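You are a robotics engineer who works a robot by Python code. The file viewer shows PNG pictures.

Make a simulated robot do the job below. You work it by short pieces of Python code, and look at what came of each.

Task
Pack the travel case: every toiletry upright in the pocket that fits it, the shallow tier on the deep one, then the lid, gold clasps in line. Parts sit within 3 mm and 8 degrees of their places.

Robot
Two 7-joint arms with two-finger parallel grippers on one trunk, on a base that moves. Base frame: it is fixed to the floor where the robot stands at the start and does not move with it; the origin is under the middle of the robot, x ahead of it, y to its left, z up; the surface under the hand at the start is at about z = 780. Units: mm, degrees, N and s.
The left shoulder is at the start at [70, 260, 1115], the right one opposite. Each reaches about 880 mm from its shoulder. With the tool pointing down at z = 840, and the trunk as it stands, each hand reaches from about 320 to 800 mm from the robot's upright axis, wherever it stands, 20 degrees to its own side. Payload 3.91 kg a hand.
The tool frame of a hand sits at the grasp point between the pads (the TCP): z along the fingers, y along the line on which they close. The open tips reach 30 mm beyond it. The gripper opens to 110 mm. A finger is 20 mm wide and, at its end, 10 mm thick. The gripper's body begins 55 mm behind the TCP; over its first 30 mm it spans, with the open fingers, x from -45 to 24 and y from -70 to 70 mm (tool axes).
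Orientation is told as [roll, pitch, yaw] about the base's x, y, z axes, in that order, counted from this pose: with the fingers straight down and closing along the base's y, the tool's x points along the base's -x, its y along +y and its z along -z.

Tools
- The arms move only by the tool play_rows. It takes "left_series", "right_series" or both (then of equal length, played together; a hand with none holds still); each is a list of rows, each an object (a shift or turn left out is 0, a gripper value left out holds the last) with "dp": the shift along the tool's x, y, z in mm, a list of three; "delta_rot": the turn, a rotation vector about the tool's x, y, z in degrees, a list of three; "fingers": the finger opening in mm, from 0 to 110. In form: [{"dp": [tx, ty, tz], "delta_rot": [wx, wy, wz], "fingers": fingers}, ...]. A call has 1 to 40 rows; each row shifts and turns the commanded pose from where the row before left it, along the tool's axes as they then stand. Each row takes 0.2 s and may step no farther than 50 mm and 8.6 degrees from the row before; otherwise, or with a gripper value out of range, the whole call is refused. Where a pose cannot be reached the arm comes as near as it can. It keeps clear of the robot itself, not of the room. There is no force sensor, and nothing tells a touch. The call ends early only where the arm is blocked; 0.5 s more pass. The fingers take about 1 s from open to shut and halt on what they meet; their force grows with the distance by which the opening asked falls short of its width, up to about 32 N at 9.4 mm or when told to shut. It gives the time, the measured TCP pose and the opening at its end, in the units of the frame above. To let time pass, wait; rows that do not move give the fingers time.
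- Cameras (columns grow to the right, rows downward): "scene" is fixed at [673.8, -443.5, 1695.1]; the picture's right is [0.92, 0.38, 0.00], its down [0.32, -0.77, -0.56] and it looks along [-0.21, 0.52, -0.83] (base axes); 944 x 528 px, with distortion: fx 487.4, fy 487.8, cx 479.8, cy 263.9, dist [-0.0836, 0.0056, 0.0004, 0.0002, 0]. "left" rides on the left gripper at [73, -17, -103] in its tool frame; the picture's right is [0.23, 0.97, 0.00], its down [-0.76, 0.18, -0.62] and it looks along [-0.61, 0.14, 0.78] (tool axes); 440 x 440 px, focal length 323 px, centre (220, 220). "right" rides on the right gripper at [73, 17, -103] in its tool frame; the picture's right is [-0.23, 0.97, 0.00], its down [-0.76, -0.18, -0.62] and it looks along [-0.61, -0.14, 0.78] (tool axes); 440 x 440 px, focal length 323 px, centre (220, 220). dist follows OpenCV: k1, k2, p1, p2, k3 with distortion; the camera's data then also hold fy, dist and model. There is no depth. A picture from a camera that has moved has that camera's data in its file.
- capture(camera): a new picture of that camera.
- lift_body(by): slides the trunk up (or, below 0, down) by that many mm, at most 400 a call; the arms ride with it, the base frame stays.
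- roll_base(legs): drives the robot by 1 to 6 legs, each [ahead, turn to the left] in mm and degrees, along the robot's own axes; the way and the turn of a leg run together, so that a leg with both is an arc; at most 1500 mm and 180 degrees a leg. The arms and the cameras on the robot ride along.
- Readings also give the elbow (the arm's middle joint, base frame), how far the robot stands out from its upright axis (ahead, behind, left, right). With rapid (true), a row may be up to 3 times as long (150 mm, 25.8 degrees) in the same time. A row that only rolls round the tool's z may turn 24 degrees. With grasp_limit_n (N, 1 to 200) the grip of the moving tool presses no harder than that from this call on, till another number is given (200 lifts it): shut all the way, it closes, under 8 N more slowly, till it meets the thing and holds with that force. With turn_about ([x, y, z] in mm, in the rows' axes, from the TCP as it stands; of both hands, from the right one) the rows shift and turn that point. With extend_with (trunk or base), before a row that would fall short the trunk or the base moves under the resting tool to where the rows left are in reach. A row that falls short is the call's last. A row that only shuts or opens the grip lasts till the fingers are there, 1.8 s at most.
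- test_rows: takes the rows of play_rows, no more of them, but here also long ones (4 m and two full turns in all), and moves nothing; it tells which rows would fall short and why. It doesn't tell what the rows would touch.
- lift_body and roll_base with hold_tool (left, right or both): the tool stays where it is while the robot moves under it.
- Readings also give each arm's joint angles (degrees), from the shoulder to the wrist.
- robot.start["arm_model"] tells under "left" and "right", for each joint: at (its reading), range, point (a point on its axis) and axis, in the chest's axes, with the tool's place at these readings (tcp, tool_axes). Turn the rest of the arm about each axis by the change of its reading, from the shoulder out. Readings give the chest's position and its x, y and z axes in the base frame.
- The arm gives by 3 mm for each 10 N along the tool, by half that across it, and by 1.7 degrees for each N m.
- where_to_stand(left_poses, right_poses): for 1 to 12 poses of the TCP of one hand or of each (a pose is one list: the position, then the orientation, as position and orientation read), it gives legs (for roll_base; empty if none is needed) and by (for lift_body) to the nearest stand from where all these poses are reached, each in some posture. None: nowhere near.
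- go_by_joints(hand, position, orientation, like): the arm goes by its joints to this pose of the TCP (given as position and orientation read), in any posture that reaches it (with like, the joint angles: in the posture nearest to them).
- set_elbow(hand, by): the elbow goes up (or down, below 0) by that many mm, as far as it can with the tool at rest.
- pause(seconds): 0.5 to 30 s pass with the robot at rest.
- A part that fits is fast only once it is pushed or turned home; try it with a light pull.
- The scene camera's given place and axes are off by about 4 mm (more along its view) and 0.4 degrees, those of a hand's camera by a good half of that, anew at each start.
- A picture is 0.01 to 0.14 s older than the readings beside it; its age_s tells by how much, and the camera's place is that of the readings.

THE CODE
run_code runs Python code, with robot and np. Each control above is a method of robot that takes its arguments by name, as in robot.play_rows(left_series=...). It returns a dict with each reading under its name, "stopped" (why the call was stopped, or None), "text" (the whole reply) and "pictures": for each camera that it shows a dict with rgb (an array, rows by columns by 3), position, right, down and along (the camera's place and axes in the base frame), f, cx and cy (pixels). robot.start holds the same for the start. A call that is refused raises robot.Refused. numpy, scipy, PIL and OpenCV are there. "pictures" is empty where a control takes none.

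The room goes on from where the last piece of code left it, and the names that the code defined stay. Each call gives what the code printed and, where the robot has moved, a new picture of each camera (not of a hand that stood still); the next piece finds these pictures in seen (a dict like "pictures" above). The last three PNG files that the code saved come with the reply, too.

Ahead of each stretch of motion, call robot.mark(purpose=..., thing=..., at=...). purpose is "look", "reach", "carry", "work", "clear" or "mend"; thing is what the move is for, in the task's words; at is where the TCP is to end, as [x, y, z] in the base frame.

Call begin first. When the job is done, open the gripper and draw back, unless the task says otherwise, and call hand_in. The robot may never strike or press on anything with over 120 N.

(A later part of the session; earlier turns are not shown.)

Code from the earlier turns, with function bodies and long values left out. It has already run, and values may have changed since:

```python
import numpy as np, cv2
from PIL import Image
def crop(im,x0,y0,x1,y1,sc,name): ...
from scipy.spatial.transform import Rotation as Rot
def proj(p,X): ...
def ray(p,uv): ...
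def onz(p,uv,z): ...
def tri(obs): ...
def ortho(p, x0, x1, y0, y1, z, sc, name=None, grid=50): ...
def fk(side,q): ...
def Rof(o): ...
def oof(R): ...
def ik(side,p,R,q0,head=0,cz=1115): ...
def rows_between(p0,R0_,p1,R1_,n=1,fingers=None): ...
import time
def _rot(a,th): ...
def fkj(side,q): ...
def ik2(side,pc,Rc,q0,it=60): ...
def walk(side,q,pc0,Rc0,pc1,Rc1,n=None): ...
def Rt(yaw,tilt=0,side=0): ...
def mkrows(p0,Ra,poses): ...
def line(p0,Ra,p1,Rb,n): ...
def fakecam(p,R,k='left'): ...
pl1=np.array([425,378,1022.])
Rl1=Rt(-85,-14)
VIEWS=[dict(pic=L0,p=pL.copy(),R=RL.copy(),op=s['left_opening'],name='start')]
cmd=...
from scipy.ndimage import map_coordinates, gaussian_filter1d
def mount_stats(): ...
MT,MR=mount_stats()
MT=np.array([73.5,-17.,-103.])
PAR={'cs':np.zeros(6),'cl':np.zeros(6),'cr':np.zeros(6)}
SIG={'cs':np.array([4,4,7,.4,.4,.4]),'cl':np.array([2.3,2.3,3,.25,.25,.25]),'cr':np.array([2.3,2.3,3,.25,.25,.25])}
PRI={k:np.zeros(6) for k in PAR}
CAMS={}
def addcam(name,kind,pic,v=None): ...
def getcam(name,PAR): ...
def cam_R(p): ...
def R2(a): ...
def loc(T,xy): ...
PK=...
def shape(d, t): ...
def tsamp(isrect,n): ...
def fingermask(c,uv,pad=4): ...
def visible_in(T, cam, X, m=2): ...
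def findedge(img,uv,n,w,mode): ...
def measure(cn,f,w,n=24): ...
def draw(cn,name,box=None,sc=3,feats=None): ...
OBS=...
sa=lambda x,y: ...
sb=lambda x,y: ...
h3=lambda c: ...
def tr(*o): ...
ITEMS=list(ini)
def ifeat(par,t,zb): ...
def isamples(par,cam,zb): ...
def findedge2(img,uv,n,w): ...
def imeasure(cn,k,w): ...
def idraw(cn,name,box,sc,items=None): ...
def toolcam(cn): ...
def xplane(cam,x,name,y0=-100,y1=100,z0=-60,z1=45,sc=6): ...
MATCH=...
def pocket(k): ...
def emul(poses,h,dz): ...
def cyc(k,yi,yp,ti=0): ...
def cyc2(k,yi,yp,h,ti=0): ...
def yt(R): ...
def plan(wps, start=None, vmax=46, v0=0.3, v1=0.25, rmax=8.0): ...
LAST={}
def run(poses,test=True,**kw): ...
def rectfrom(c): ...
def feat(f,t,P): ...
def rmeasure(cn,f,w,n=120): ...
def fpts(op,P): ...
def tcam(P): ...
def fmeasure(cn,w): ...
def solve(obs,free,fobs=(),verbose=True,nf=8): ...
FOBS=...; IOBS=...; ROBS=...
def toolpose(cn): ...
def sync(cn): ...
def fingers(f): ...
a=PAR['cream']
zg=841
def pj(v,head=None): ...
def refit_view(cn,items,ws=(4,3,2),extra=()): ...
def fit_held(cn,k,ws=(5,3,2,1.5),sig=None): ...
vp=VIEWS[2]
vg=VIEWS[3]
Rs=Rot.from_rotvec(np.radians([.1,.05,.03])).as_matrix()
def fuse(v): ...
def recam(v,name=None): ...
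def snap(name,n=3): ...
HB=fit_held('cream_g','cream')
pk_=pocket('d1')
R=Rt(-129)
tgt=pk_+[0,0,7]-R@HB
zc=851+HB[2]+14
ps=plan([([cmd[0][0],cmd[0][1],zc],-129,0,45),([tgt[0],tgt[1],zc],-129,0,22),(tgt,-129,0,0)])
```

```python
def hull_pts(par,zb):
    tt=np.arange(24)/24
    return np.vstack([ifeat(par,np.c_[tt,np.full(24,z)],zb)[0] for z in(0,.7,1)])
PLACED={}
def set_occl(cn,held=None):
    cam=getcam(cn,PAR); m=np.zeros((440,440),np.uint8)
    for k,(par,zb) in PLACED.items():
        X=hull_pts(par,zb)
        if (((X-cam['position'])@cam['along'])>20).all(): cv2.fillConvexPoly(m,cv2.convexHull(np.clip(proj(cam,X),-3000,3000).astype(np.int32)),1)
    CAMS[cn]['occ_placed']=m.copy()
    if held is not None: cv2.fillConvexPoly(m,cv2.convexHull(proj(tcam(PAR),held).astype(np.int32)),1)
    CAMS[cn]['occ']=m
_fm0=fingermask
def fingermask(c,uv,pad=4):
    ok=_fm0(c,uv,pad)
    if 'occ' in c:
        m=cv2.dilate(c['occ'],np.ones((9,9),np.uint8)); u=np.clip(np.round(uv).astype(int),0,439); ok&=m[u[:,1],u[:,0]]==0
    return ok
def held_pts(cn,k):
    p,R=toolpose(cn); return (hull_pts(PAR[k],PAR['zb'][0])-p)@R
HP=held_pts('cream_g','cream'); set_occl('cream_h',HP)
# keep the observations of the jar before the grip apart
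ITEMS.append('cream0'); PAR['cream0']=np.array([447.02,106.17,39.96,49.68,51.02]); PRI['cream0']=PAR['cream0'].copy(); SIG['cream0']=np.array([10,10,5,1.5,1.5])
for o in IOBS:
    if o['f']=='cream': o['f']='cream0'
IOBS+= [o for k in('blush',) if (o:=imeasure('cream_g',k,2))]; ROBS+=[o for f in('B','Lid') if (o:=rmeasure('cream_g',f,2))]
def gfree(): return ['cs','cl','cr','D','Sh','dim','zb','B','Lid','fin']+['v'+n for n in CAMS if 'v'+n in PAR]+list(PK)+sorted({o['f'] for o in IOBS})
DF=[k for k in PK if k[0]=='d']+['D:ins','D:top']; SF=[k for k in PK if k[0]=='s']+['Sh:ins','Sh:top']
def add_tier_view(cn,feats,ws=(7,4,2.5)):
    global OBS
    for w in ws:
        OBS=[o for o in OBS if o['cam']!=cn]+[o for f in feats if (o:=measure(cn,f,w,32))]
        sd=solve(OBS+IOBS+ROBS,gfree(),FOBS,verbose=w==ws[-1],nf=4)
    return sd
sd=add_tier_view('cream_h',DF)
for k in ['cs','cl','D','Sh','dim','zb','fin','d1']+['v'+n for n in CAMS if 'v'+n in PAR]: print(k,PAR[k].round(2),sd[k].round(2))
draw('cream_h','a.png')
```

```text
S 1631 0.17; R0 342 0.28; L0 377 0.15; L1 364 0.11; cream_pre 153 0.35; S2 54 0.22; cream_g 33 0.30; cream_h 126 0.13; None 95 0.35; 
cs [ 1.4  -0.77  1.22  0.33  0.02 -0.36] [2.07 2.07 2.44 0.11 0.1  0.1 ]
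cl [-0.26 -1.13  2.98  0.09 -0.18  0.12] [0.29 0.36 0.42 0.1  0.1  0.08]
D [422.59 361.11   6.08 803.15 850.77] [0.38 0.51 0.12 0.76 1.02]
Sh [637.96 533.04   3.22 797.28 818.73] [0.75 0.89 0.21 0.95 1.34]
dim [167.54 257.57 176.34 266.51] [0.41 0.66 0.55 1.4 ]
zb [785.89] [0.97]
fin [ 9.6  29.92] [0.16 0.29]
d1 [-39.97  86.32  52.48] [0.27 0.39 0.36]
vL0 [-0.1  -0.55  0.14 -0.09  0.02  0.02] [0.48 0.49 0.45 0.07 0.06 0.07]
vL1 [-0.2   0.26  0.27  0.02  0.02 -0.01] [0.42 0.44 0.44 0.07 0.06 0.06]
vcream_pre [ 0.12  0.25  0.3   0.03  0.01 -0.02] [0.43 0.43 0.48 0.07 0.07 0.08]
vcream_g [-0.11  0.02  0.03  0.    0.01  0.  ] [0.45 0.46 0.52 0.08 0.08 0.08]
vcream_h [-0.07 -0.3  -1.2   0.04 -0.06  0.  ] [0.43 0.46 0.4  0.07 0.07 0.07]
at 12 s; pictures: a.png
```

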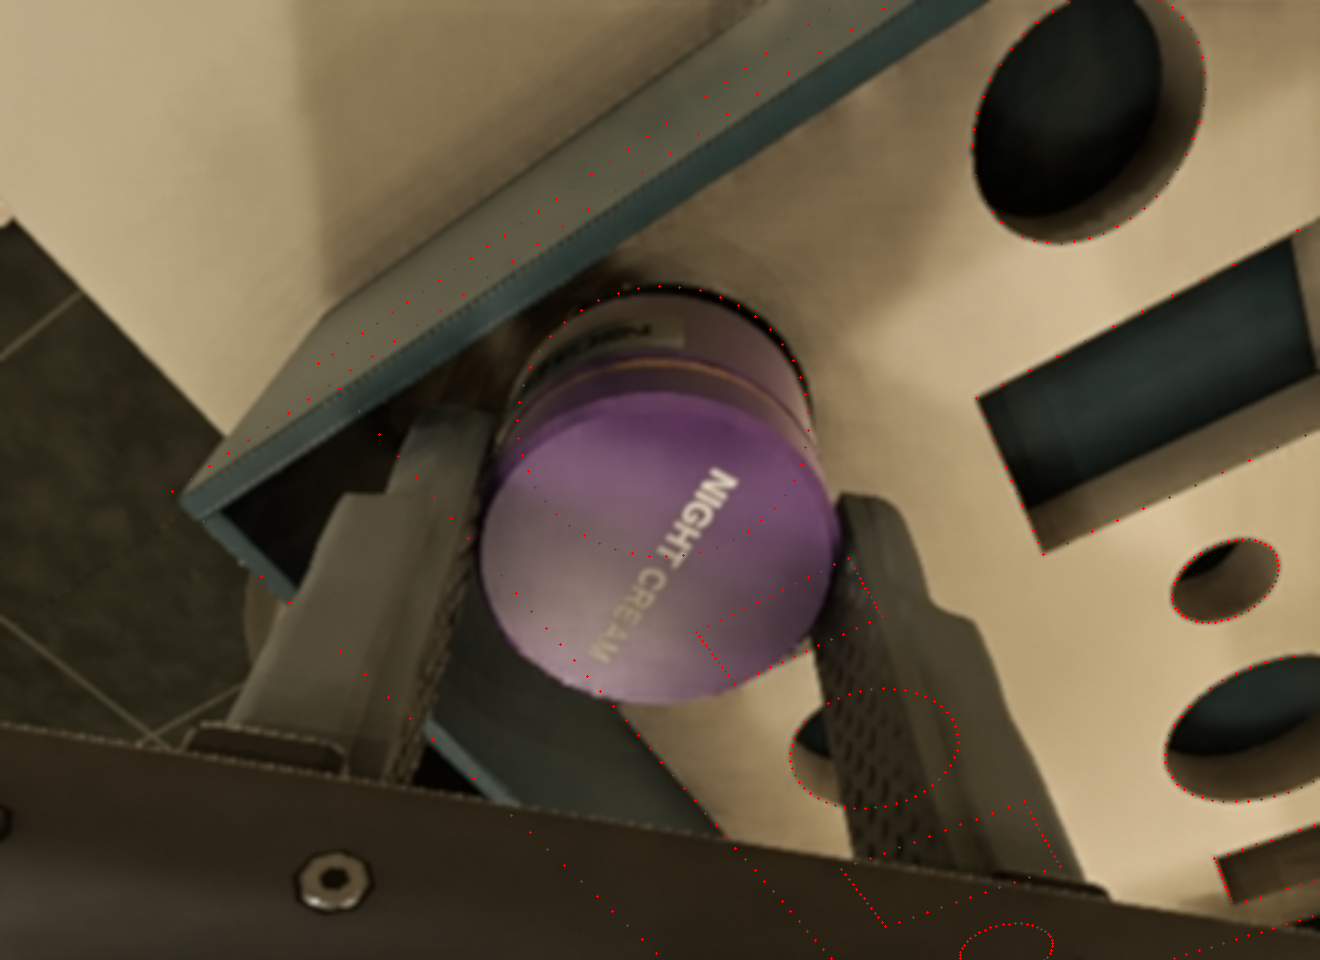

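```python
_feat1=feat
_solve0=solve
PAR['eb']=np.zeros(2); PRI['eb']=np.zeros(2); SIG['eb']=np.array([.3,.3])
import inspect
def solve(obs,free,fobs=(),verbose=True,nf=8):
    idx=np.cumsum([0]+[len(PAR[k]) for k in free]); sl={k:slice(idx[i],idx[i+1]) for i,k in enumerate(free)}
    def deps(o):
        f=o['f']; d=[CAMS[o['cam']]['kind'],'v'+o['cam']]
        if f in PK: d+=[f,o.get('T',PK[f][0]),'eb']
        elif ':' in f: d+=[o.get('T',f.split(':')[0]),'dim','eb']
        else: d+=[f,'zb']
        return d
    blocks=[(deps(o),o) for o in obs]+[(['cl','fin'],o) for o in fobs]
    def res(o,P,cc):
        if 'op' in o: return ((proj(tcam(P),fpts(o['op'],P)[0])-o['m'])*o['n']).sum(1)[o['ok']]
        if o['cam'] not in cc: cc[o['cam']]=getcam(o['cam'],P)
        f=o['f']; e=P['eb'][int(CAMS[o['cam']]['kind']=='cs')] if(f in PK or ':' in f) else 0
        if 'T' in o: P=dict(P); P[PK[f][0] if f in PK else f.split(':')[0]]=P[o['T']]
        return ((proj(cc[o['cam']],feat(f,o['t'],P)[0])-o['m'])*o['n']).sum(1)+e
    sg=[(1.5 if 'op' in o else o.get('sg',2.0 if o['f'] in ITEMS else .7)) for _,o in blocks]
    for it in range(nf):
        cc={}; r0=[res(o,PAR,cc) for _,o in blocks]; off=np.cumsum([0]+[len(a) for a in r0]); J=np.zeros((off[-1],idx[-1]))
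        for k in free:
            bl=[i for i,(d,_) in enumerate(blocks) if k in d]
            for j in range(len(PAR[k])):
                P=dict(PAR); P[k]=PAR[k].copy(); P[k][j]+=1e-3; c2={} if (k in('cs','cl','cr') or k[0]=='v') else cc
                for i in bl: J[off[i]:off[i+1],sl[k].start+j]=(res(blocks[i][1],P,c2)-r0[i])/1e-3
        r=np.concatenate(r0); W=np.concatenate([np.full(len(a),1/q**2) for a,q in zip(r0,sg)])/(1+(r/(1.5 if it<2 else .6))**2)
        A=J.T@(J*W[:,None])+np.eye(idx[-1])*1e-3; b=-J.T@(W*r)
        for k in free:
            if k in SIG: A[sl[k],sl[k]]+=np.diag(1/SIG[k]**2); b[sl[k]]-=(PAR[k]-PRI[k])/SIG[k]**2
        dx=np.linalg.solve(A,b)
        for k in free: PAR[k]=PAR[k]+dx[sl[k]]
        if it>=2 and abs(dx).max()<.02: break
    sd=np.sqrt(np.diag(np.linalg.inv(A)))
    if verbose:
        for cn in list(CAMS)[-4:]:
            a=[r0[i] for i,(_,o) in enumerate(blocks) if o.get('cam')==cn]
            if a: a=np.concatenate(a); print(cn,len(a),'%.2f'%np.median(abs(a)),end='; ')
        print()
    return {k:sd[sl[k]] for k in free}
def gfree(): return ['cs','cl','cr','eb','D','Sh','dim','zb','B','Lid','fin']+['v'+n for n in CAMS if 'v'+n in PAR]+list(PK)+sorted({o['f'] for o in IOBS})
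sd=solve(OBS+IOBS+ROBS,gfree(),FOBS)
for k in ['cl','eb','D','Sh','dim','zb','d1','d4','vcream_h']: print(k,PAR[k].round(2),sd[k].round(2))
ITEMS.append('H')
HELD={}
def grab(cn,k):
    b=fit_held(cn,k); p,R=toolpose(cn); y,t=yt(R)
    HELD.update(k=k,b=b,par=PAR[k].copy(),yaw=y,tilt=t,dyaw=(PAR[k][3]-y) if len(PAR[k])==6 else 0,pts=held_pts(cn,k),up=R.T@[0,0,1]); return b
def hover_fit(cn,name='a.png',ws=(3,2,1.5),box=(110,20,330,250),sc=5):
    k=HELD['k']; p,R=toolpose(cn); B=p+R@HELD['b']; y,t=yt(R); par=HELD['par'].copy(); par[:2]=B[:2]; rect=len(par)==6
    if rect: par[3]=y+HELD['dyaw']
    zb0=PAR['zb']; PAR['zb']=np.array([B[2]]); PAR['H']=par; PRI['H']=par.copy(); SIG['H']=np.array([2,2,.3,2,.1,.1]) if rect else np.array([2,2,.3,.1,.1])
    occ=CAMS[cn].pop('occ',None)
    try:
        for w in ws:
            o=imeasure(cn,'H',w); o['sg']=1.; solve([o],['H'],verbose=False)
        cam=getcam(cn,PAR); x0,y0,x1,y1=box
        im=np.array(Image.fromarray(cam['rgb'][y0:y1,x0:x1]).resize(((x1-x0)*sc,(y1-y0)*sc),Image.BICUBIC)); im=np.clip((im/255.)**.75*255,0,255).astype(np.uint8)
        for X,c in((feat('H',isamples(PAR['H'],cam,B[2])[0],PAR)[0],(0,255,255)),(feat(MATCH[k],np.arange(64)/64,PAR)[0],(255,0,0))):
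            for u in (proj(cam,X)-[x0,y0]+.5)*sc-.5: cv2.circle(im,(int(round(u[0])),int(round(u[1]))),1,c,-1)
        Image.fromarray(im).save(name)
    finally:
        PAR['zb']=zb0
        if occ is not None: CAMS[cn]['occ']=occ
    pk_=pocket(MATCH[k]); d=pk_[:2]-PAR['H'][:2]; dy=0
    if rect:
        q=PAR[MATCH[k]]; want=PAR[PK[MATCH[k]][0]][2]+(0 if q[2]>=q[3] else 90); m=90 if abs(q[2]-q[3])<2 else 180
        dy=(want-PAR['H'][3]+m/2)%m-m/2
    print('shift in hand since grip',(R.T@np.r_[PAR['H'][:2]-B[:2],0]).round(2),'| to pocket',d.round(2),'(tool',(R.T@np.r_[d,0]).round(2)[:2],') dyaw %.2f'%dy,'gap %.1f'%(B[2]-pk_[2]),'tips over insert %.1f'%(p[2]-30-pk_[2]))
    return d,dy,B[2]-pk_[2]
grab('cream_g','cream'); d,dy,gap=hover_fit('cream_h')
```

```text
cream_pre 153 0.34; S2 54 0.22; cream_g 33 0.26; cream_h 126 0.10; 
cl [-0.26 -1.11  2.96  0.09 -0.18  0.11] [0.29 0.36 0.42 0.1  0.1  0.08]
eb [-0.35 -0.14] [0.14 0.06]
D [422.6  361.15   6.08 803.13 851.04] [0.38 0.51 0.12 0.76 1.03]
Sh [637.86 532.81   3.19 797.29 819.42] [0.75 0.89 0.21 0.95 1.38]
dim [166.85 256.77 176.8  266.71] [0.49 0.73 0.59 1.42]
zb [785.79] [0.97]
d1 [-40.03  86.3   53.21] [0.26 0.38 0.42]
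d4 [39.9  43.96 58.78 38.74] [0.2  0.29 0.4  0.3 ]
vcream_h [-0.13 -0.28 -1.26  0.03 -0.06 -0.  ] [0.43 0.46 0.4  0.07 0.07 0.07]
cream [447.99 105.52  40.18  50.49  50.32] sd [0.25 0.31 0.53 0.51 0.4 ] bottom in tool [-1.52  0.77 55.42]
shift in hand since grip [ 0.38 -0.38 -0.  ] | to pocket [-0.21 -2.39] (tool [-1.99  1.33] ) dyaw 0.00 gap 7.3 tips over insert 32.8
at 12 s; pictures: a.png
```

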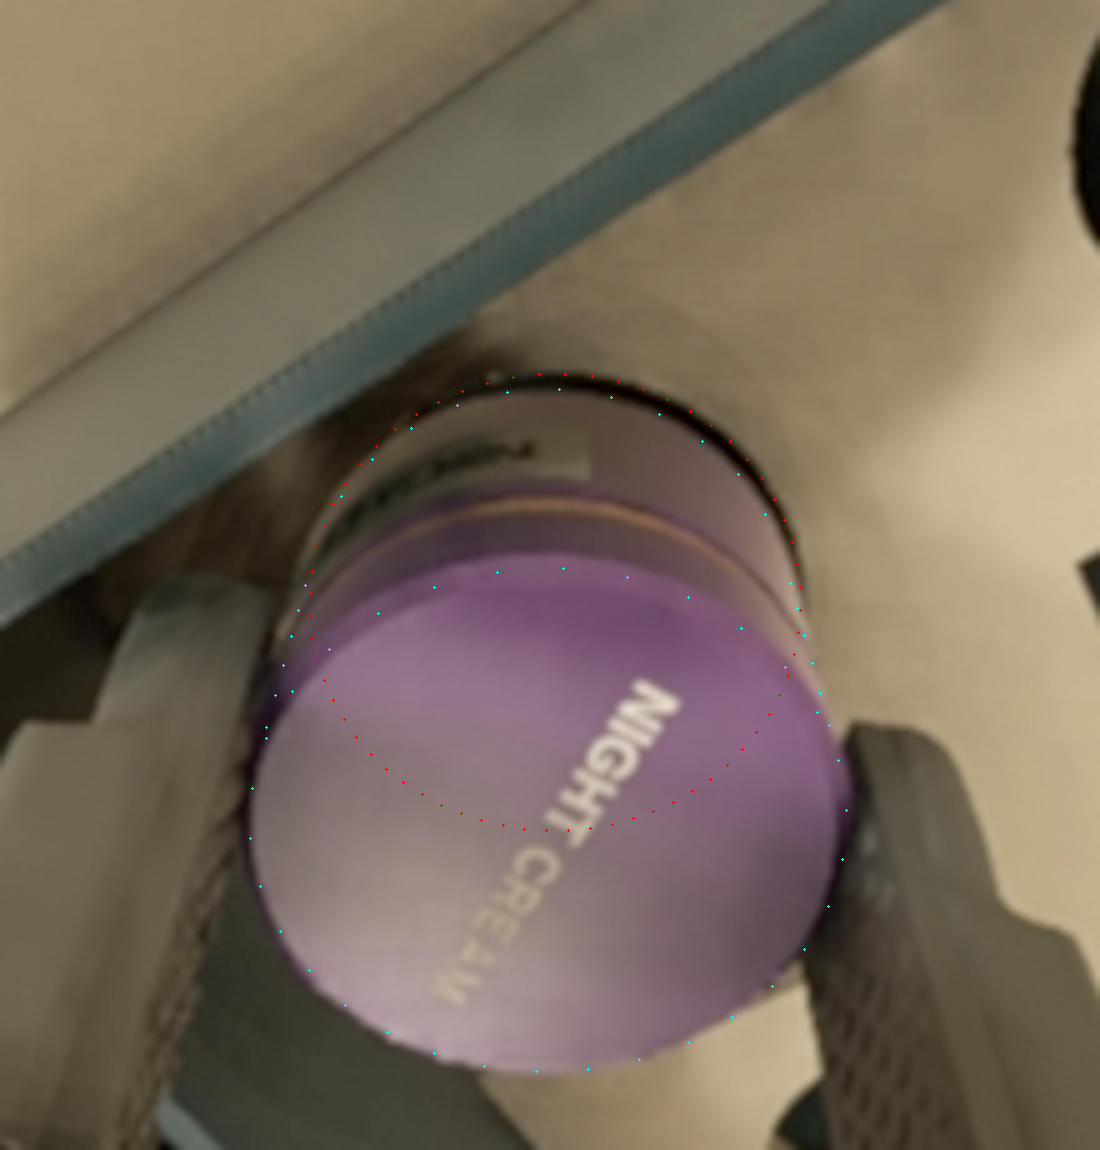

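```python
def depth_prof(cn,f,t,zs=np.arange(-3,30,1.)):
    cam=getcam(cn,PAR); X,N=feat(f,np.array(t),PAR); out=[]
    for z in zs:
        uv=proj(cam,X-[0,0,z]); out.append(np.mean([map_coordinates(CAMS[cn]['img'][...,c],[uv[:,1],uv[:,0]],order=1).mean() for c in (0,)]))
    g=-np.gradient(out); j=np.argmax(np.where(zs>4,g,0)); print(cn,f,'step at %.1f'%(zs[j]+.5*(g[j-1]-g[j+1])/(g[j-1]-2*g[j]+g[j+1])),np.round(out).astype(int).tolist())
depth_prof('cream_h','d4',np.linspace(.82,.93,8)); depth_prof('cream_h','d8',np.linspace(.72,.78,5)); depth_prof('L1','d7',np.linspace(.82,.93,8)); depth_prof('S','d4',np.linspace(.32,.43,8)); depth_prof('S','s7',np.linspace(.32,.43,8)); depth_prof('L0','s7',np.linspace(.32,.43,8)); depth_prof('L0','s2',np.linspace(.32,.43,8));depth_prof('L1','s7',np.linspace(.07,.18,8))
```

```text
cream_h d4 step at 16.0 [204, 206, 201, 168, 124, 111, 109, 105, 102, 99, 97, 94, 92, 89, 87, 85, 84, 81, 72, 49, 25, 16, 17, 18, 20, 21, 22, 24, 26, 27, 28, 30, 32]
cream_h d8 step at 15.9 [199, 201, 198, 161, 100, 75, 72, 68, 64, 59, 56, 54, 53, 52, 50, 47, 44, 39, 34, 23, 12, 10, 11, 13, 14, 16, 19, 22, 24, 27, 29, 30, 31]
L1 d7 step at 16.9 [216, 208, 196, 178, 158, 138, 121, 106, 97, 92, 90, 90, 90, 90, 88, 86, 83, 78, 71, 62, 52, 42, 33, 26, 21, 18, 18, 18, 19, 21, 22, 24, 25]
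S d4 step at 15.3 [176, 168, 152, 130, 108, 91, 78, 71, 66, 64, 63, 63, 62, 61, 59, 57, 52, 47, 41, 35, 29, 25, 22, 21, 22, 24, 25, 27, 28, 30, 31, 32, 33]
S s7 step at 6.9 [186, 175, 159, 140, 123, 109, 99, 91, 85, 77, 68, 59, 52, 47, 45, 46, 46, 47, 48, 48, 49, 49, 50, 50, 51, 51, 52, 53, 54, 55, 56, 57, 57]
L0 s7 step at 7.3 [207, 198, 187, 172, 158, 144, 131, 120, 109, 97, 86, 73, 62, 52, 43, 38, 35, 34, 35, 36, 37, 39, 41, 42, 43, 44, 45, 46, 46, 47, 47, 47, 48]
L0 s2 step at 7.9 [145, 143, 137, 127, 113, 100, 90, 85, 80, 74, 65, 54, 43, 35, 31, 30, 31, 32, 33, 35, 36, 38, 40, 42, 44, 48, 51, 54, 59, 65, 70, 74, 79]
L1 s7 step at 7.9 [246, 242, 226, 200, 165, 140, 122, 118, 114, 105, 92, 71, 54, 39, 36, 37, 40, 43, 45, 47, 49, 51, 52, 53, 55, 55, 56, 56, 57, 57, 58, 59, 60]
at 12 s; pictures: none, as the robot has not moved
```

```python
def insert(d,dy,gap,depth,short=.4):
    y,t=yt(cmd[1]); B=cmd[1]@HELD['b']; Rz=Rot.from_euler('z',dy,degrees=True).as_matrix(); R=Rz@cmd[1]
    p=cmd[0]+np.r_[d,0]+B-Rz@B; tot=gap+depth-short
    zs=[max(gap-4,0)*.6,max(gap-3,0)]+list(np.linspace(max(gap-3,0),tot,2+int((tot-gap+3)/6))[1:])
    return [(p-[0,0,z],R,None) for z in zs]
def imgdiff(a,b,name='b.png',box=(110,20,330,250),sc=3):
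    x0,y0,x1,y1=box; A=np.hstack([CAMS[c]['pic']['rgb'][y0:y1,x0:x1] for c in(a,b)]); A=np.clip((A/255.)**.75*255,0,255).astype(np.uint8)
    Image.fromarray(A).resize((A.shape[1]*sc,A.shape[0]*sc),Image.BICUBIC).save(name)
ps=insert(d,dy,gap,16); print([p[0].round(1).tolist() for p in ps])
run(ps); v=snap('cream_in'); set_occl('cream_in',HELD['pts'])
sd=add_tier_view('cream_in',DF,(4,2.5)); hover_fit('cream_in'); imgdiff('cream_h','cream_in'); print(PAR['vcream_in'].round(2))
```

```text
[[374.1, 442.9, 862.7], [374.1, 442.9, 860.4], [374.1, 442.9, 855.7], [374.1, 442.9, 851.1], [374.1, 442.9, 846.4], [374.1, 442.9, 841.8]]
6 rows; stopped None pos [374.  442.6 841.3] err [-0.1 -0.3 -0.5] [-0.08  0.06  0.1 ] open 51.3 q [121, 68, -134, 127, -72, 1, 15]
S2 54 0.20; cream_g 33 0.29; cream_h 126 0.08; cream_in 99 0.09; 
shift in hand since grip [-0.31  0.08  0.  ] | to pocket [-0.57  1.76] (tool [ 1.01 -1.55] ) dyaw 0.00 gap -16.0 tips over insert 9.4
[ 0.35 -0.   -0.71  0.02 -0.06  0.01]
at 13 s; pictures: scene, left, a.png, b.png
```

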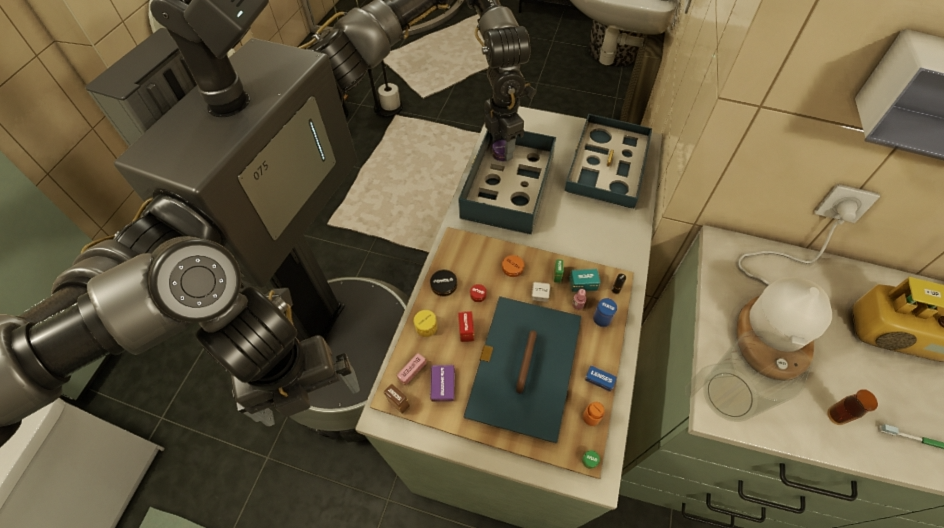

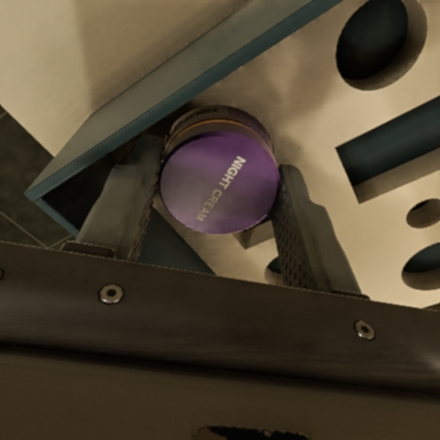

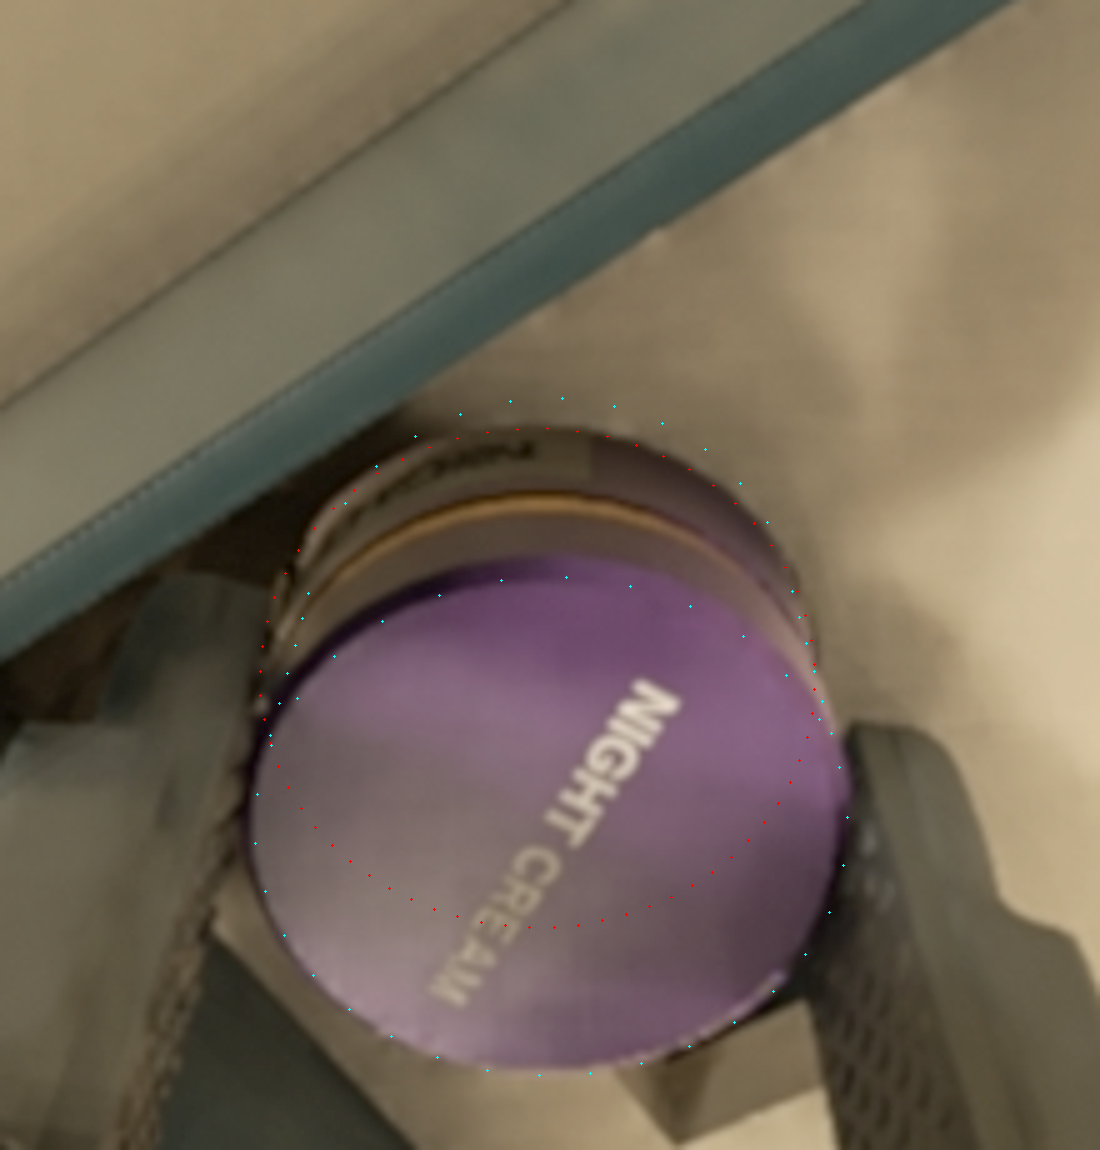

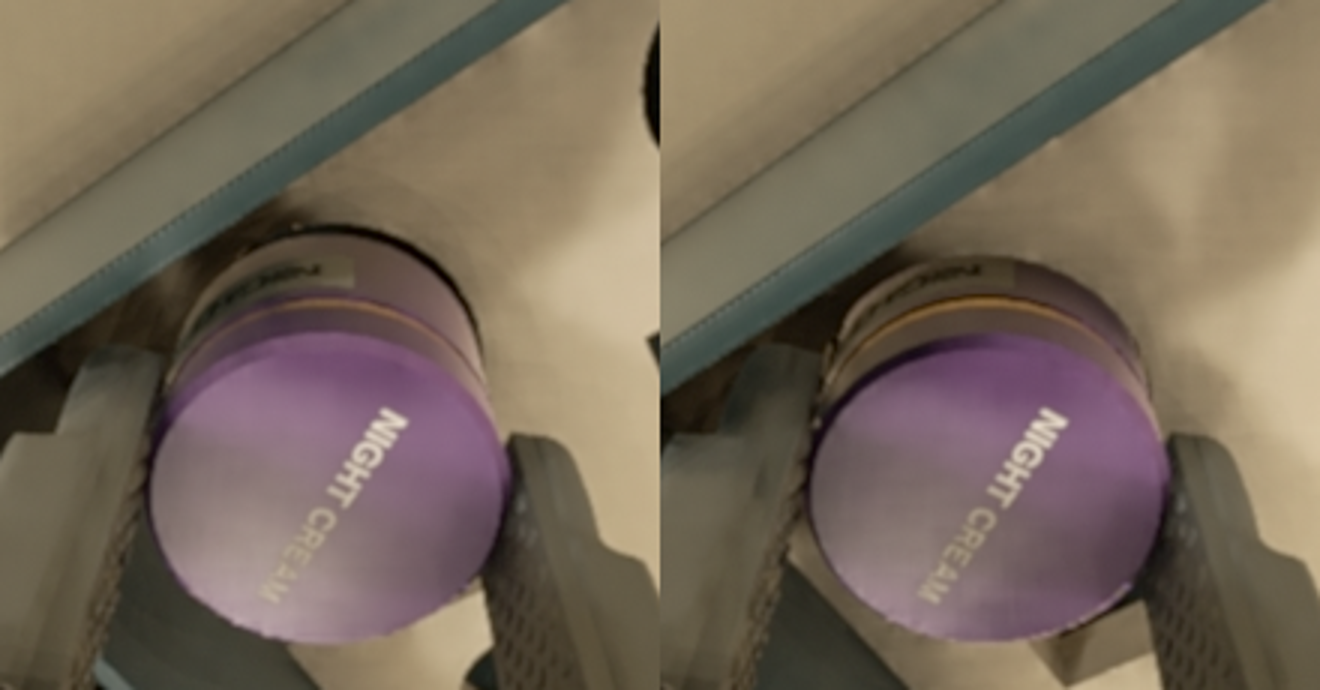

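```python
print((toolpose('cream_in')[0]-toolpose('cream_h')[0]).round(2),'commanded',(VIEWS[-1]['cmd'][0]-VIEWS[-2]['cmd'][0]).round(2))
for n in('cream_pre','cream_g','cream_h','cream_in'):
    v=[v for v in VIEWS if v['name']==n][0]; p,R=toolpose(n); print(n,(p-v['cmd'][0]).round(2),np.degrees(Rot.from_matrix(R@v['cmd'][1].T).as_rotvec()).round(2),'fk',(p-pj(v)-[-.4,0,1115]).round(2))
hover_fit('cream_h')
for k in ['cl','eb','D','dim','zb','d1']: print(k,PAR[k].round(2),sd[k].round(2))
def finger_pts(op):
    P=[]
    for sg in(1,-1):
        for z in np.arange(30,-56,-4):
            th=10 if z>2 else 14.5
            for x in(-10,-5,0,5,10):
                for y in(0,th): P.append([x,sg*(op/2+y),z])
    for x in(-45,-10,24):
        for y in np.linspace(-70,70,8): P.append([x,y,-55])
    return np.array(P,float)
def sdist(par,zb,X):
    l=X[:,:2]-par[:2]
    if len(par)==5: dxy=np.linalg.norm(l,axis=1)-max(par[3:5])/2
    else:
        q=abs(l@R2(par[3]))-par[4:6]/2; dxy=np.linalg.norm(np.maximum(q,0),axis=1)+np.minimum(q.max(1),0)
    dz=X[:,2]-zb-par[2]
    return np.where((dxy>0)&(dz>0),np.hypot(dxy,dz),np.maximum(dxy,dz))
ONBOARD=[k for k in MATCH if k!='cream']
def clearance(p,R,op,skip=(),held=None):
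    X=finger_pts(op)
    if held is not None: X=np.vstack([X,held])
    X=X@R.T+p; out={}
    for k in ONBOARD:
        if k not in skip: out[k]=sdist(PAR[k],PAR['zb'][0],X).min()
    for k,(par,zb) in PLACED.items():
        if k not in skip: out[k+'*']=sdist(par,zb,X).min()
    for Tn in('D','Sh'):
        T=PAR[Tn]; q=abs((X[:,:2]-T[:2])@R2(T[2])); dxy=np.maximum((q-PAR['dim'][2:]/2).max(1),-(q-PAR['dim'][:2]/2).max(1)); dz=X[:,2]-T[4]
        out[Tn+'wall']=np.where((dxy>0)&(dz>0),np.hypot(dxy,dz),np.maximum(dxy,dz)).min()
    T=PAR['Sh']; out['Shandle']=sdist(np.r_[T[:2],24,T[2],12,50],T[3],X).min()
    if 'lid' not in skip:
        L=PAR['Lid']; out['lid']=sdist(np.r_[L[:2],0,L[2:5]],L[5],X).min(); out['lidh']=sdist(np.r_[L[:2],42,L[2],16,135],L[5],X).min()
    return sorted([(round(float(v),1),k) for k,v in out.items()])[:3]
def pathclear(ps,op,skip=(),held=None):
    best=(1e9,'',0); prev=cmd[0]
    for i,(p,R,f) in enumerate(ps):
        op=f if f else op
        for t in(.33,.66,1):
            c=clearance(prev+(p-prev)*t,R,op,skip,held)[0]
            if c[0]<best[0]: best=(*c,i)
        prev=p
    return best
def placed(k):
    pk_=pocket(MATCH[k]); par=HELD['par'].copy(); par[:2]=pk_[:2]
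    if len(par)==6: q=PAR[MATCH[k]]; par[3]=PAR[PK[MATCH[k]][0]][2]+(0 if q[2]>=q[3] else 90)
    PLACED[k]=(par,pk_[2]-(16 if MATCH[k][0]=='d' else 8))
placed('cream'); print(clearance(cmd[0],cmd[1],58,['cream']))
for k,yi,yp,ov in(('floss',106.4-180,-174,17),('soap',24.8-180,-174,13),('plast',115.4-180,-174,16),('polish',-129,-129,17),('wax',-129,-129,13)):
    a=PAR[k]; w=a[5] if len(a)==6 else a[4]; pk_=pocket(MATCH[k])
    print(k,clearance(np.r_[a[:2],786+a[2]-ov+30],Rt(yi),w+16,[k]),clearance(np.r_[pk_[:2],787+a[2]-ov+30],Rt(yp),w+6,[k]))
```

```text
[  0.55  -3.38 -23.43] commanded [ -0.21  -2.39 -22.93]
cream_pre [-0.34 -1.07 -0.28] [0.04 0.03 0.01] fk [ 0.42 -0.56 -0.96]
cream_g [ 0.45 -0.06 -0.29] [-0.08  0.05  0.1 ] fk [ 0.47  0.08 -0.61]
cream_h [-0.31  1.    0.92] [-0.07 -0.01  0.09] fk [ 0.6  -0.25 -0.02]
cream_in [0.45 0.01 0.43] [-0.08  0.06  0.1 ] fk [0.78 0.25 0.31]
shift in hand since grip [ 0.39 -0.3  -0.  ] | to pocket [-0.24 -2.41] (tool [-2.02  1.32] ) dyaw 0.00 gap 7.4 tips over insert 32.9
cl [-0.35 -1.09  2.88  0.09 -0.21  0.14] [0.28 0.35 0.42 0.09 0.1  0.08]
eb [-0.39 -0.16] [0.13 0.06]
D [422.35 361.09   6.11 802.77 850.75] [0.33 0.47 0.12 0.67 0.98]
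dim [166.89 256.85 177.   266.86] [0.46 0.69 0.58 1.41]
zb [785.62] [0.94]
d1 [-40.02  86.32  53.26] [0.27 0.38 0.42]
[(4.0, 'Dwall'), (136.1, 'Shwall'), (223.1, 'Shandle')]
floss [(1.9, 'soap'), (23.9, 'pills'), (46.0, 'polish')] [(5.0, 'cream*'), (33.4, 'Dwall'), (166.9, 'Shwall')]
soap [(0.5, 'polish'), (30.0, 'blue'), (34.4, 'floss')] [(33.4, 'Dwall'), (45.7, 'cream*'), (87.0, 'Shwall')]
plast [(20.3, 'lid'), (29.3, 'wax'), (57.4, 'balm')] [(33.4, 'Dwall'), (87.2, 'cream*'), (151.6, 'blush')]
polish [(5.7, 'soap'), (12.8, 'blue'), (26.7, 'lid')] [(3.7, 'Dwall'), (128.6, 'cream*'), (133.8, 'blush')]
wax [(33.1, 'buffer'), (41.8, 'plast'), (46.9, 'powder')] [(8.4, 'Dwall'), (83.7, 'Shwall'), (89.4, 'cream*')]
at 13 s; pictures: a.png
```

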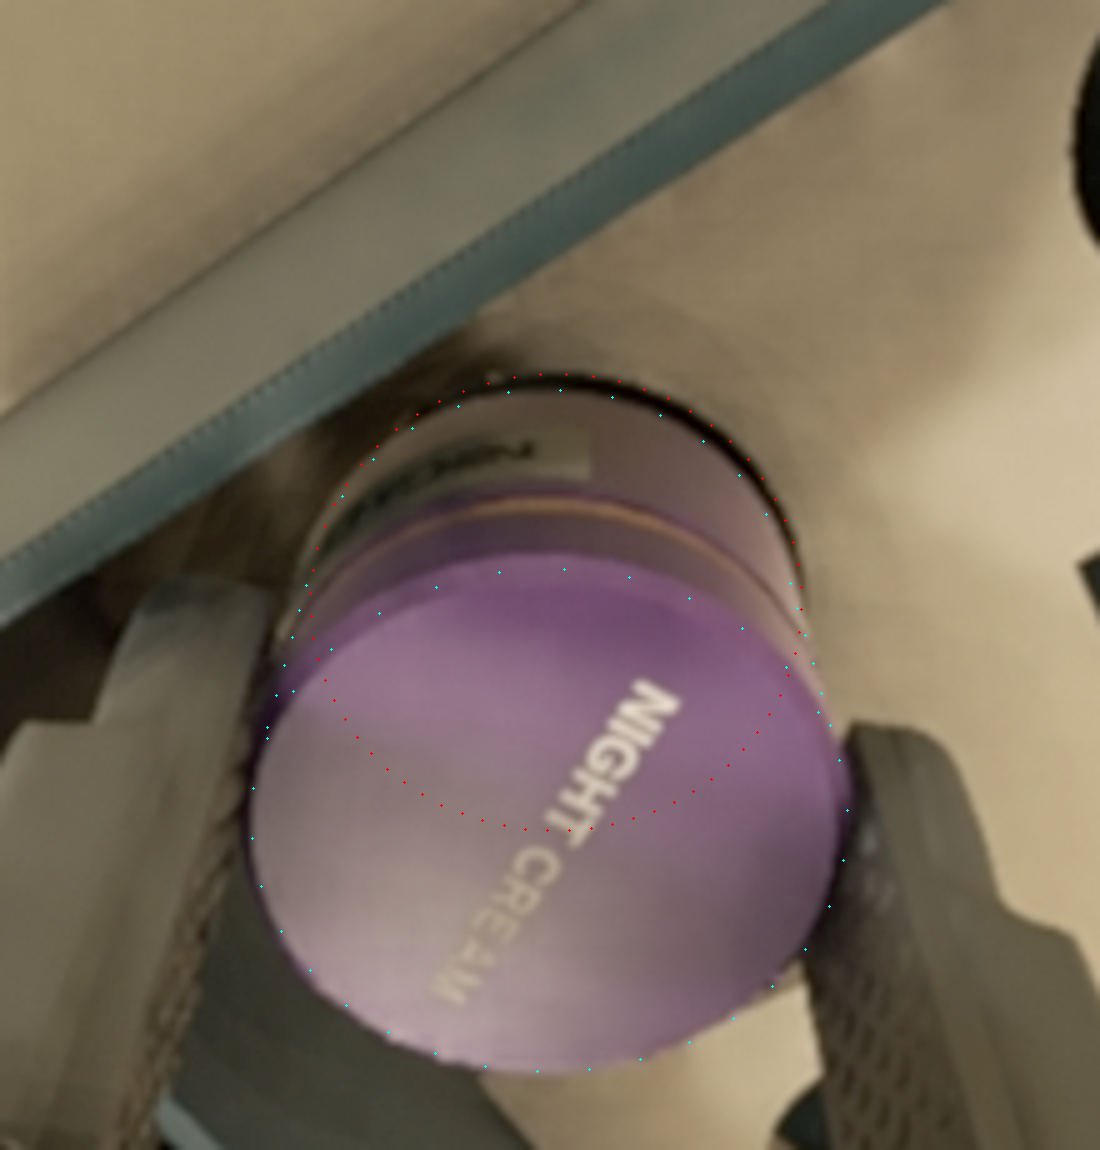

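```python
def release(op):
    k=HELD['k']; y,t=yt(cmd[1]); placed(k)
    return k,y,t
def leave_and_reach(k,yaw,op,zpre,rel_op,tilt=0,via=None,name=None,zc=None,thing=None,prev=None):
    # open, rise, and flow on to the pose over the next thing
    kp=HELD['k']; y,t=yt(cmd[1]); placed(kp); a=PAR[k]; c=cmd[0].copy()
    zc=zc or (899 if MATCH[kp][0]=='d' else 899)
    top=PLACED[kp][1]+PLACED[kp][0][2]; z1=max(c[2]+12,top+30+4)
    wps=[([c[0],c[1],zc],y,t,min(30,zc-z1+8),rel_op)]+[(v[0],v[1],v[2],v[3],op) for v in (via or [])]+[([a[0],a[1],max(zc,zpre)],yaw,tilt,30,op)]
    if zpre<zc-3: wps.append(([a[0],a[1],zpre],yaw,tilt,0,op))
    ps=plan(wps,v0=.25)
    # keep the fingers narrow until they are above the rim
    ps=[(p,R,(rel_op if (p[2]<zc-8 and np.linalg.norm(p[:2]-c[:2])<60) else f)) for p,R,f in ps]
    cl=pathclear(ps[1:],rel_op,[kp]); print('path clearance',cl,'own',pathclear(ps,rel_op))
    assert cl[0]>2.5
    t_=robot.test_rows(left_series=mkrows(cmd[0],cmd[1],ps))['text']; assert 'every row' in t_,t_
    n=next(i for i,p in enumerate(ps) if p[0][2]>zc-12)
    robot.mark(purpose='clear',thing=NAME[kp],at=c.tolist())
    run([fingers(rel_op)],test=False)
    robot.mark(purpose='reach',thing=NAME[k],at=[a[0],a[1],float(786+a[2]+15)])
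    run(ps,test=False); return snap(name or k+'_pre')
NAME={'cream':'night cream jar','wax':'hair wax','blue':'blue deodorant','orange':'orange bottle','polish':'nail polish','lip':'lipstick','floss':'floss','soap':'soap','plast':'plasters','scent':'scent','powder':'powder','pills':'pill box','buffer':'buffer','green':'green tin','balm':'balm','lens':'lens case','eye':'eye shadow','blush':'blush'}
a=PAR['polish']
for y in(-84,-95,-105,-115): print(y,clearance(np.r_[a[:2],808+30],Rt(y),38,['polish']),clearance(np.r_[a[:2],822+30],Rt(y),30,['polish']))
v=leave_and_reach('polish',-95,38,889,57.5)
set_occl('polish_pre'); idraw('polish_pre','a.png',(0,0,440,300),3,ONBOARD)
```

```text
-84 [(5.1, 'blue'), (17.2, 'soap'), (23.4, 'lid')] [(12.6, 'blue'), (17.6, 'soap'), (32.5, 'lid')]
-95 [(5.8, 'blue'), (13.7, 'soap'), (20.9, 'lid')] [(13.3, 'blue'), (13.7, 'soap'), (30.7, 'lid')]
-105 [(6.5, 'blue'), (9.3, 'soap'), (18.2, 'lid')] [(9.4, 'soap'), (13.8, 'blue'), (29.0, 'lid')]
-115 [(4.0, 'soap'), (5.4, 'blue'), (15.4, 'lid')] [(6.5, 'soap'), (13.0, 'blue'), (27.1, 'lid')]
path clearance (4.8, 'Dwall', 0) own (3.2, 'cream*', 0)
1 rows; stopped None pos [373.4 443.  842.5] err [-0.7  0.1  0.7] [-0.14 -0.01  0.1 ] open 58.0 q [122, 68, -134, 127, -72, 1, 15]
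14 rows; stopped None pos [676.3  95.7 889.8] err [-0.6 -0.4  0.8] [0.11 0.09 0.1 ] open 37.8 q [102, -10, -134, 37, -70, 44, 45]
at 18 s; pictures: scene, left, a.png
```

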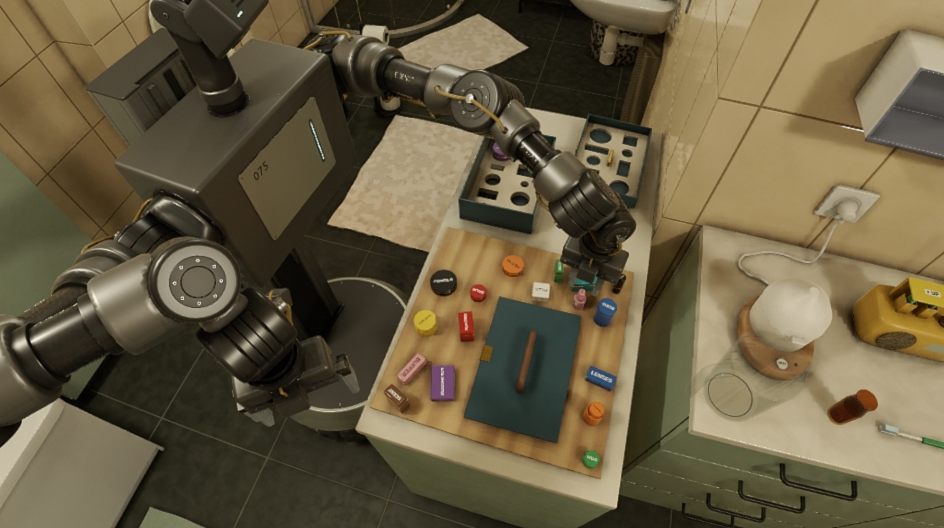

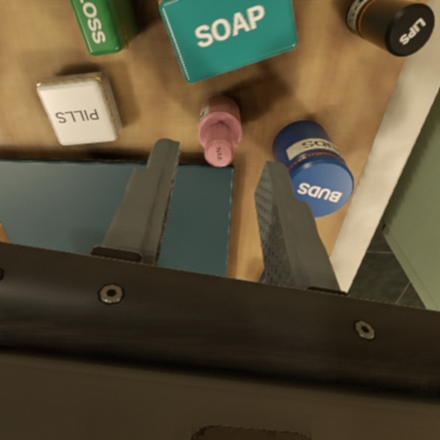

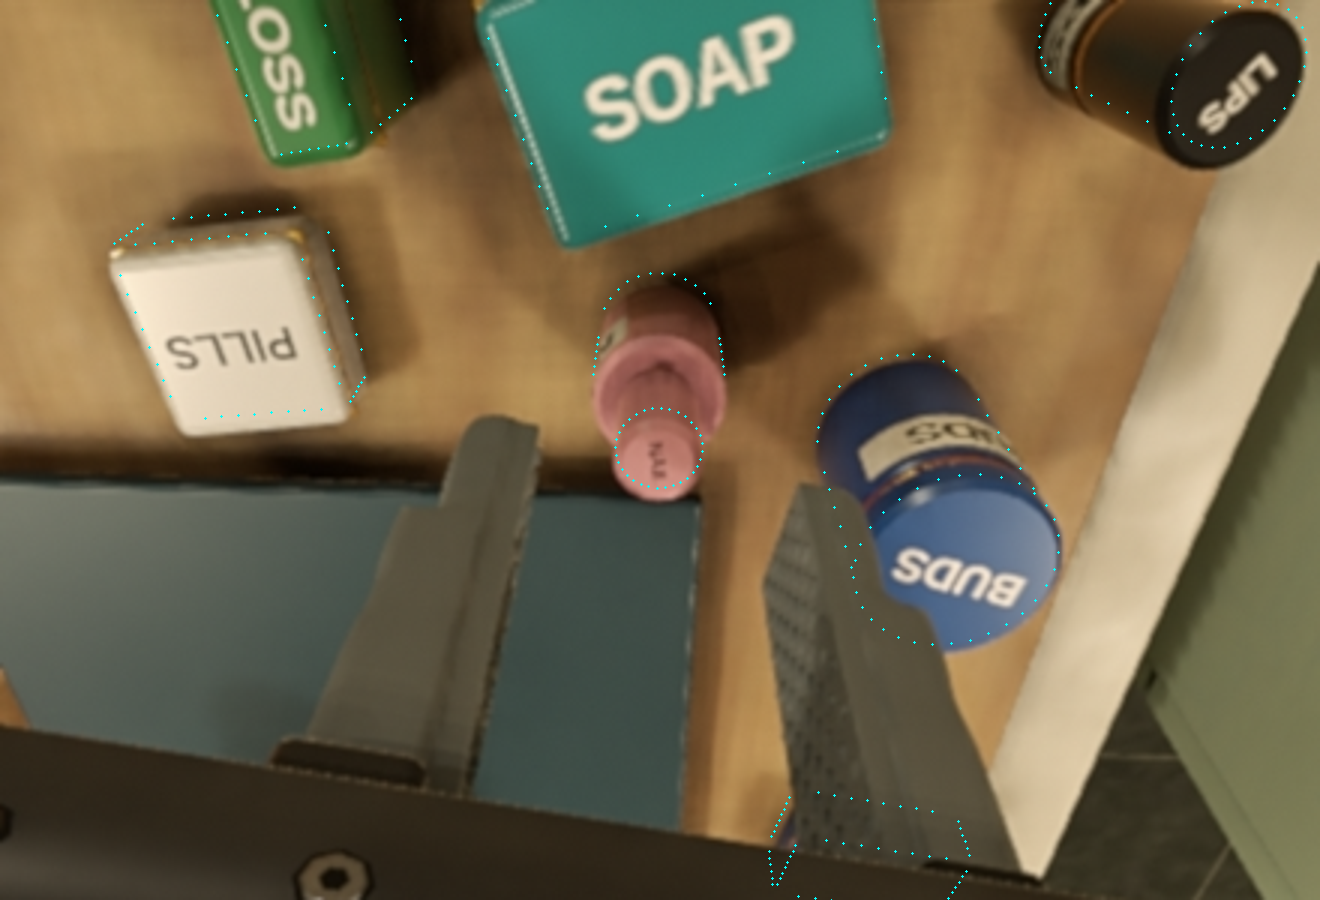

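```python
NAME['blue']='cotton buds'
def add_board_view(cn,items,ws=(6,4,2.5,2),rect=('B','Lid')):
    global IOBS,ROBS
    for w in ws:
        IOBS=[o for o in IOBS if o['cam']!=cn]+[o for k in items if (o:=imeasure(cn,k,w))]
        ROBS=[o for o in ROBS if o['cam']!=cn]+[o for f in rect if (o:=rmeasure(cn,f,w))]
        if w==ws[-1]: sd=solve(OBS+IOBS+ROBS,gfree(),FOBS,nf=3)
        else: solve([o for o in IOBS+ROBS if o['cam']==cn or o['f'] in items],['v'+cn]+[k for k in items if any(o['f']==k for o in IOBS)],verbose=False,nf=4)
    for k in items:
        if k in sd: print(k,PAR[k].round(2),sd[k].round(2))
    print('view',PAR['v'+cn].round(2),'zb',PAR['zb'].round(2),'cl',PAR['cl'].round(2))
PAR['Lid'][4]=266.7; PAR['Lid'][3]=176.8; PRI['Lid']=PAR['Lid'].copy(); SIG['Lid']=np.array([20,20,10,3,3,10.])
t0=time.time(); add_board_view('polish_pre',['polish','pills','soap','blue','lip','floss']); print(time.time()-t0, PAR['Lid'].round(1))
idraw('polish_pre','a.png',(0,0,440,300),3,ONBOARD)
cam=getcam('polish_pre',PAR)
for z in(812,816,820): print(z,onz(cam,[[660/3-.5,395/3-.5],[594/3-.5,395/3-.5],[726/3-.5,395/3-.5]],z).round(1).tolist())
crop(cam['rgb'],185,80,255,180,10,'b.png')
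```

```text
cream_g 33 0.37; cream_h 126 0.08; cream_in 99 0.09; polish_pre 248 0.37; 
polish [677.09  94.86  54.53  24.77  15.21] [0.51 0.66 0.96 0.65 0.41]
pills [594.45  89.48  19.39  13.85  34.79  34.79] [0.55 0.63 0.91 1.22 0.56 0.59]
soap [674.87 148.12  33.39  25.35  55.64  35.62] [0.57 0.62 1.26 1.18 0.67 0.81]
blue [733.79  81.38  55.04  35.61  37.08] [0.72 0.73 1.09 0.81 0.8 ]
lip [744.83 160.22  57.14  16.89  16.91] [0.83 0.56 1.27 0.73 0.4 ]
floss [615.37 146.51  44.71 106.42  32.54  14.2 ] [0.48 0.56 1.01 1.77 0.66 0.44]
view [ 0.02 -0.46 -0.38 -0.04 -0.01 -0.02] zb [785.25] cl [-0.23 -1.01  2.77  0.08 -0.17  0.11]
1.1570305824279785 [618.6 -76.7   6.5 176.5 267.8 797. ]
812 [[677.4, 94.6, 812.0], [664.8, 92.8, 812.0], [690.0, 96.5, 812.0]]
816 [[677.1, 96.3, 816.0], [664.9, 94.5, 816.0], [689.4, 98.1, 816.0]]
820 [[676.9, 98.0, 820.0], [664.9, 96.3, 820.0], [688.9, 99.8, 820.0]]
at 18 s; pictures: a.png, b.png
```

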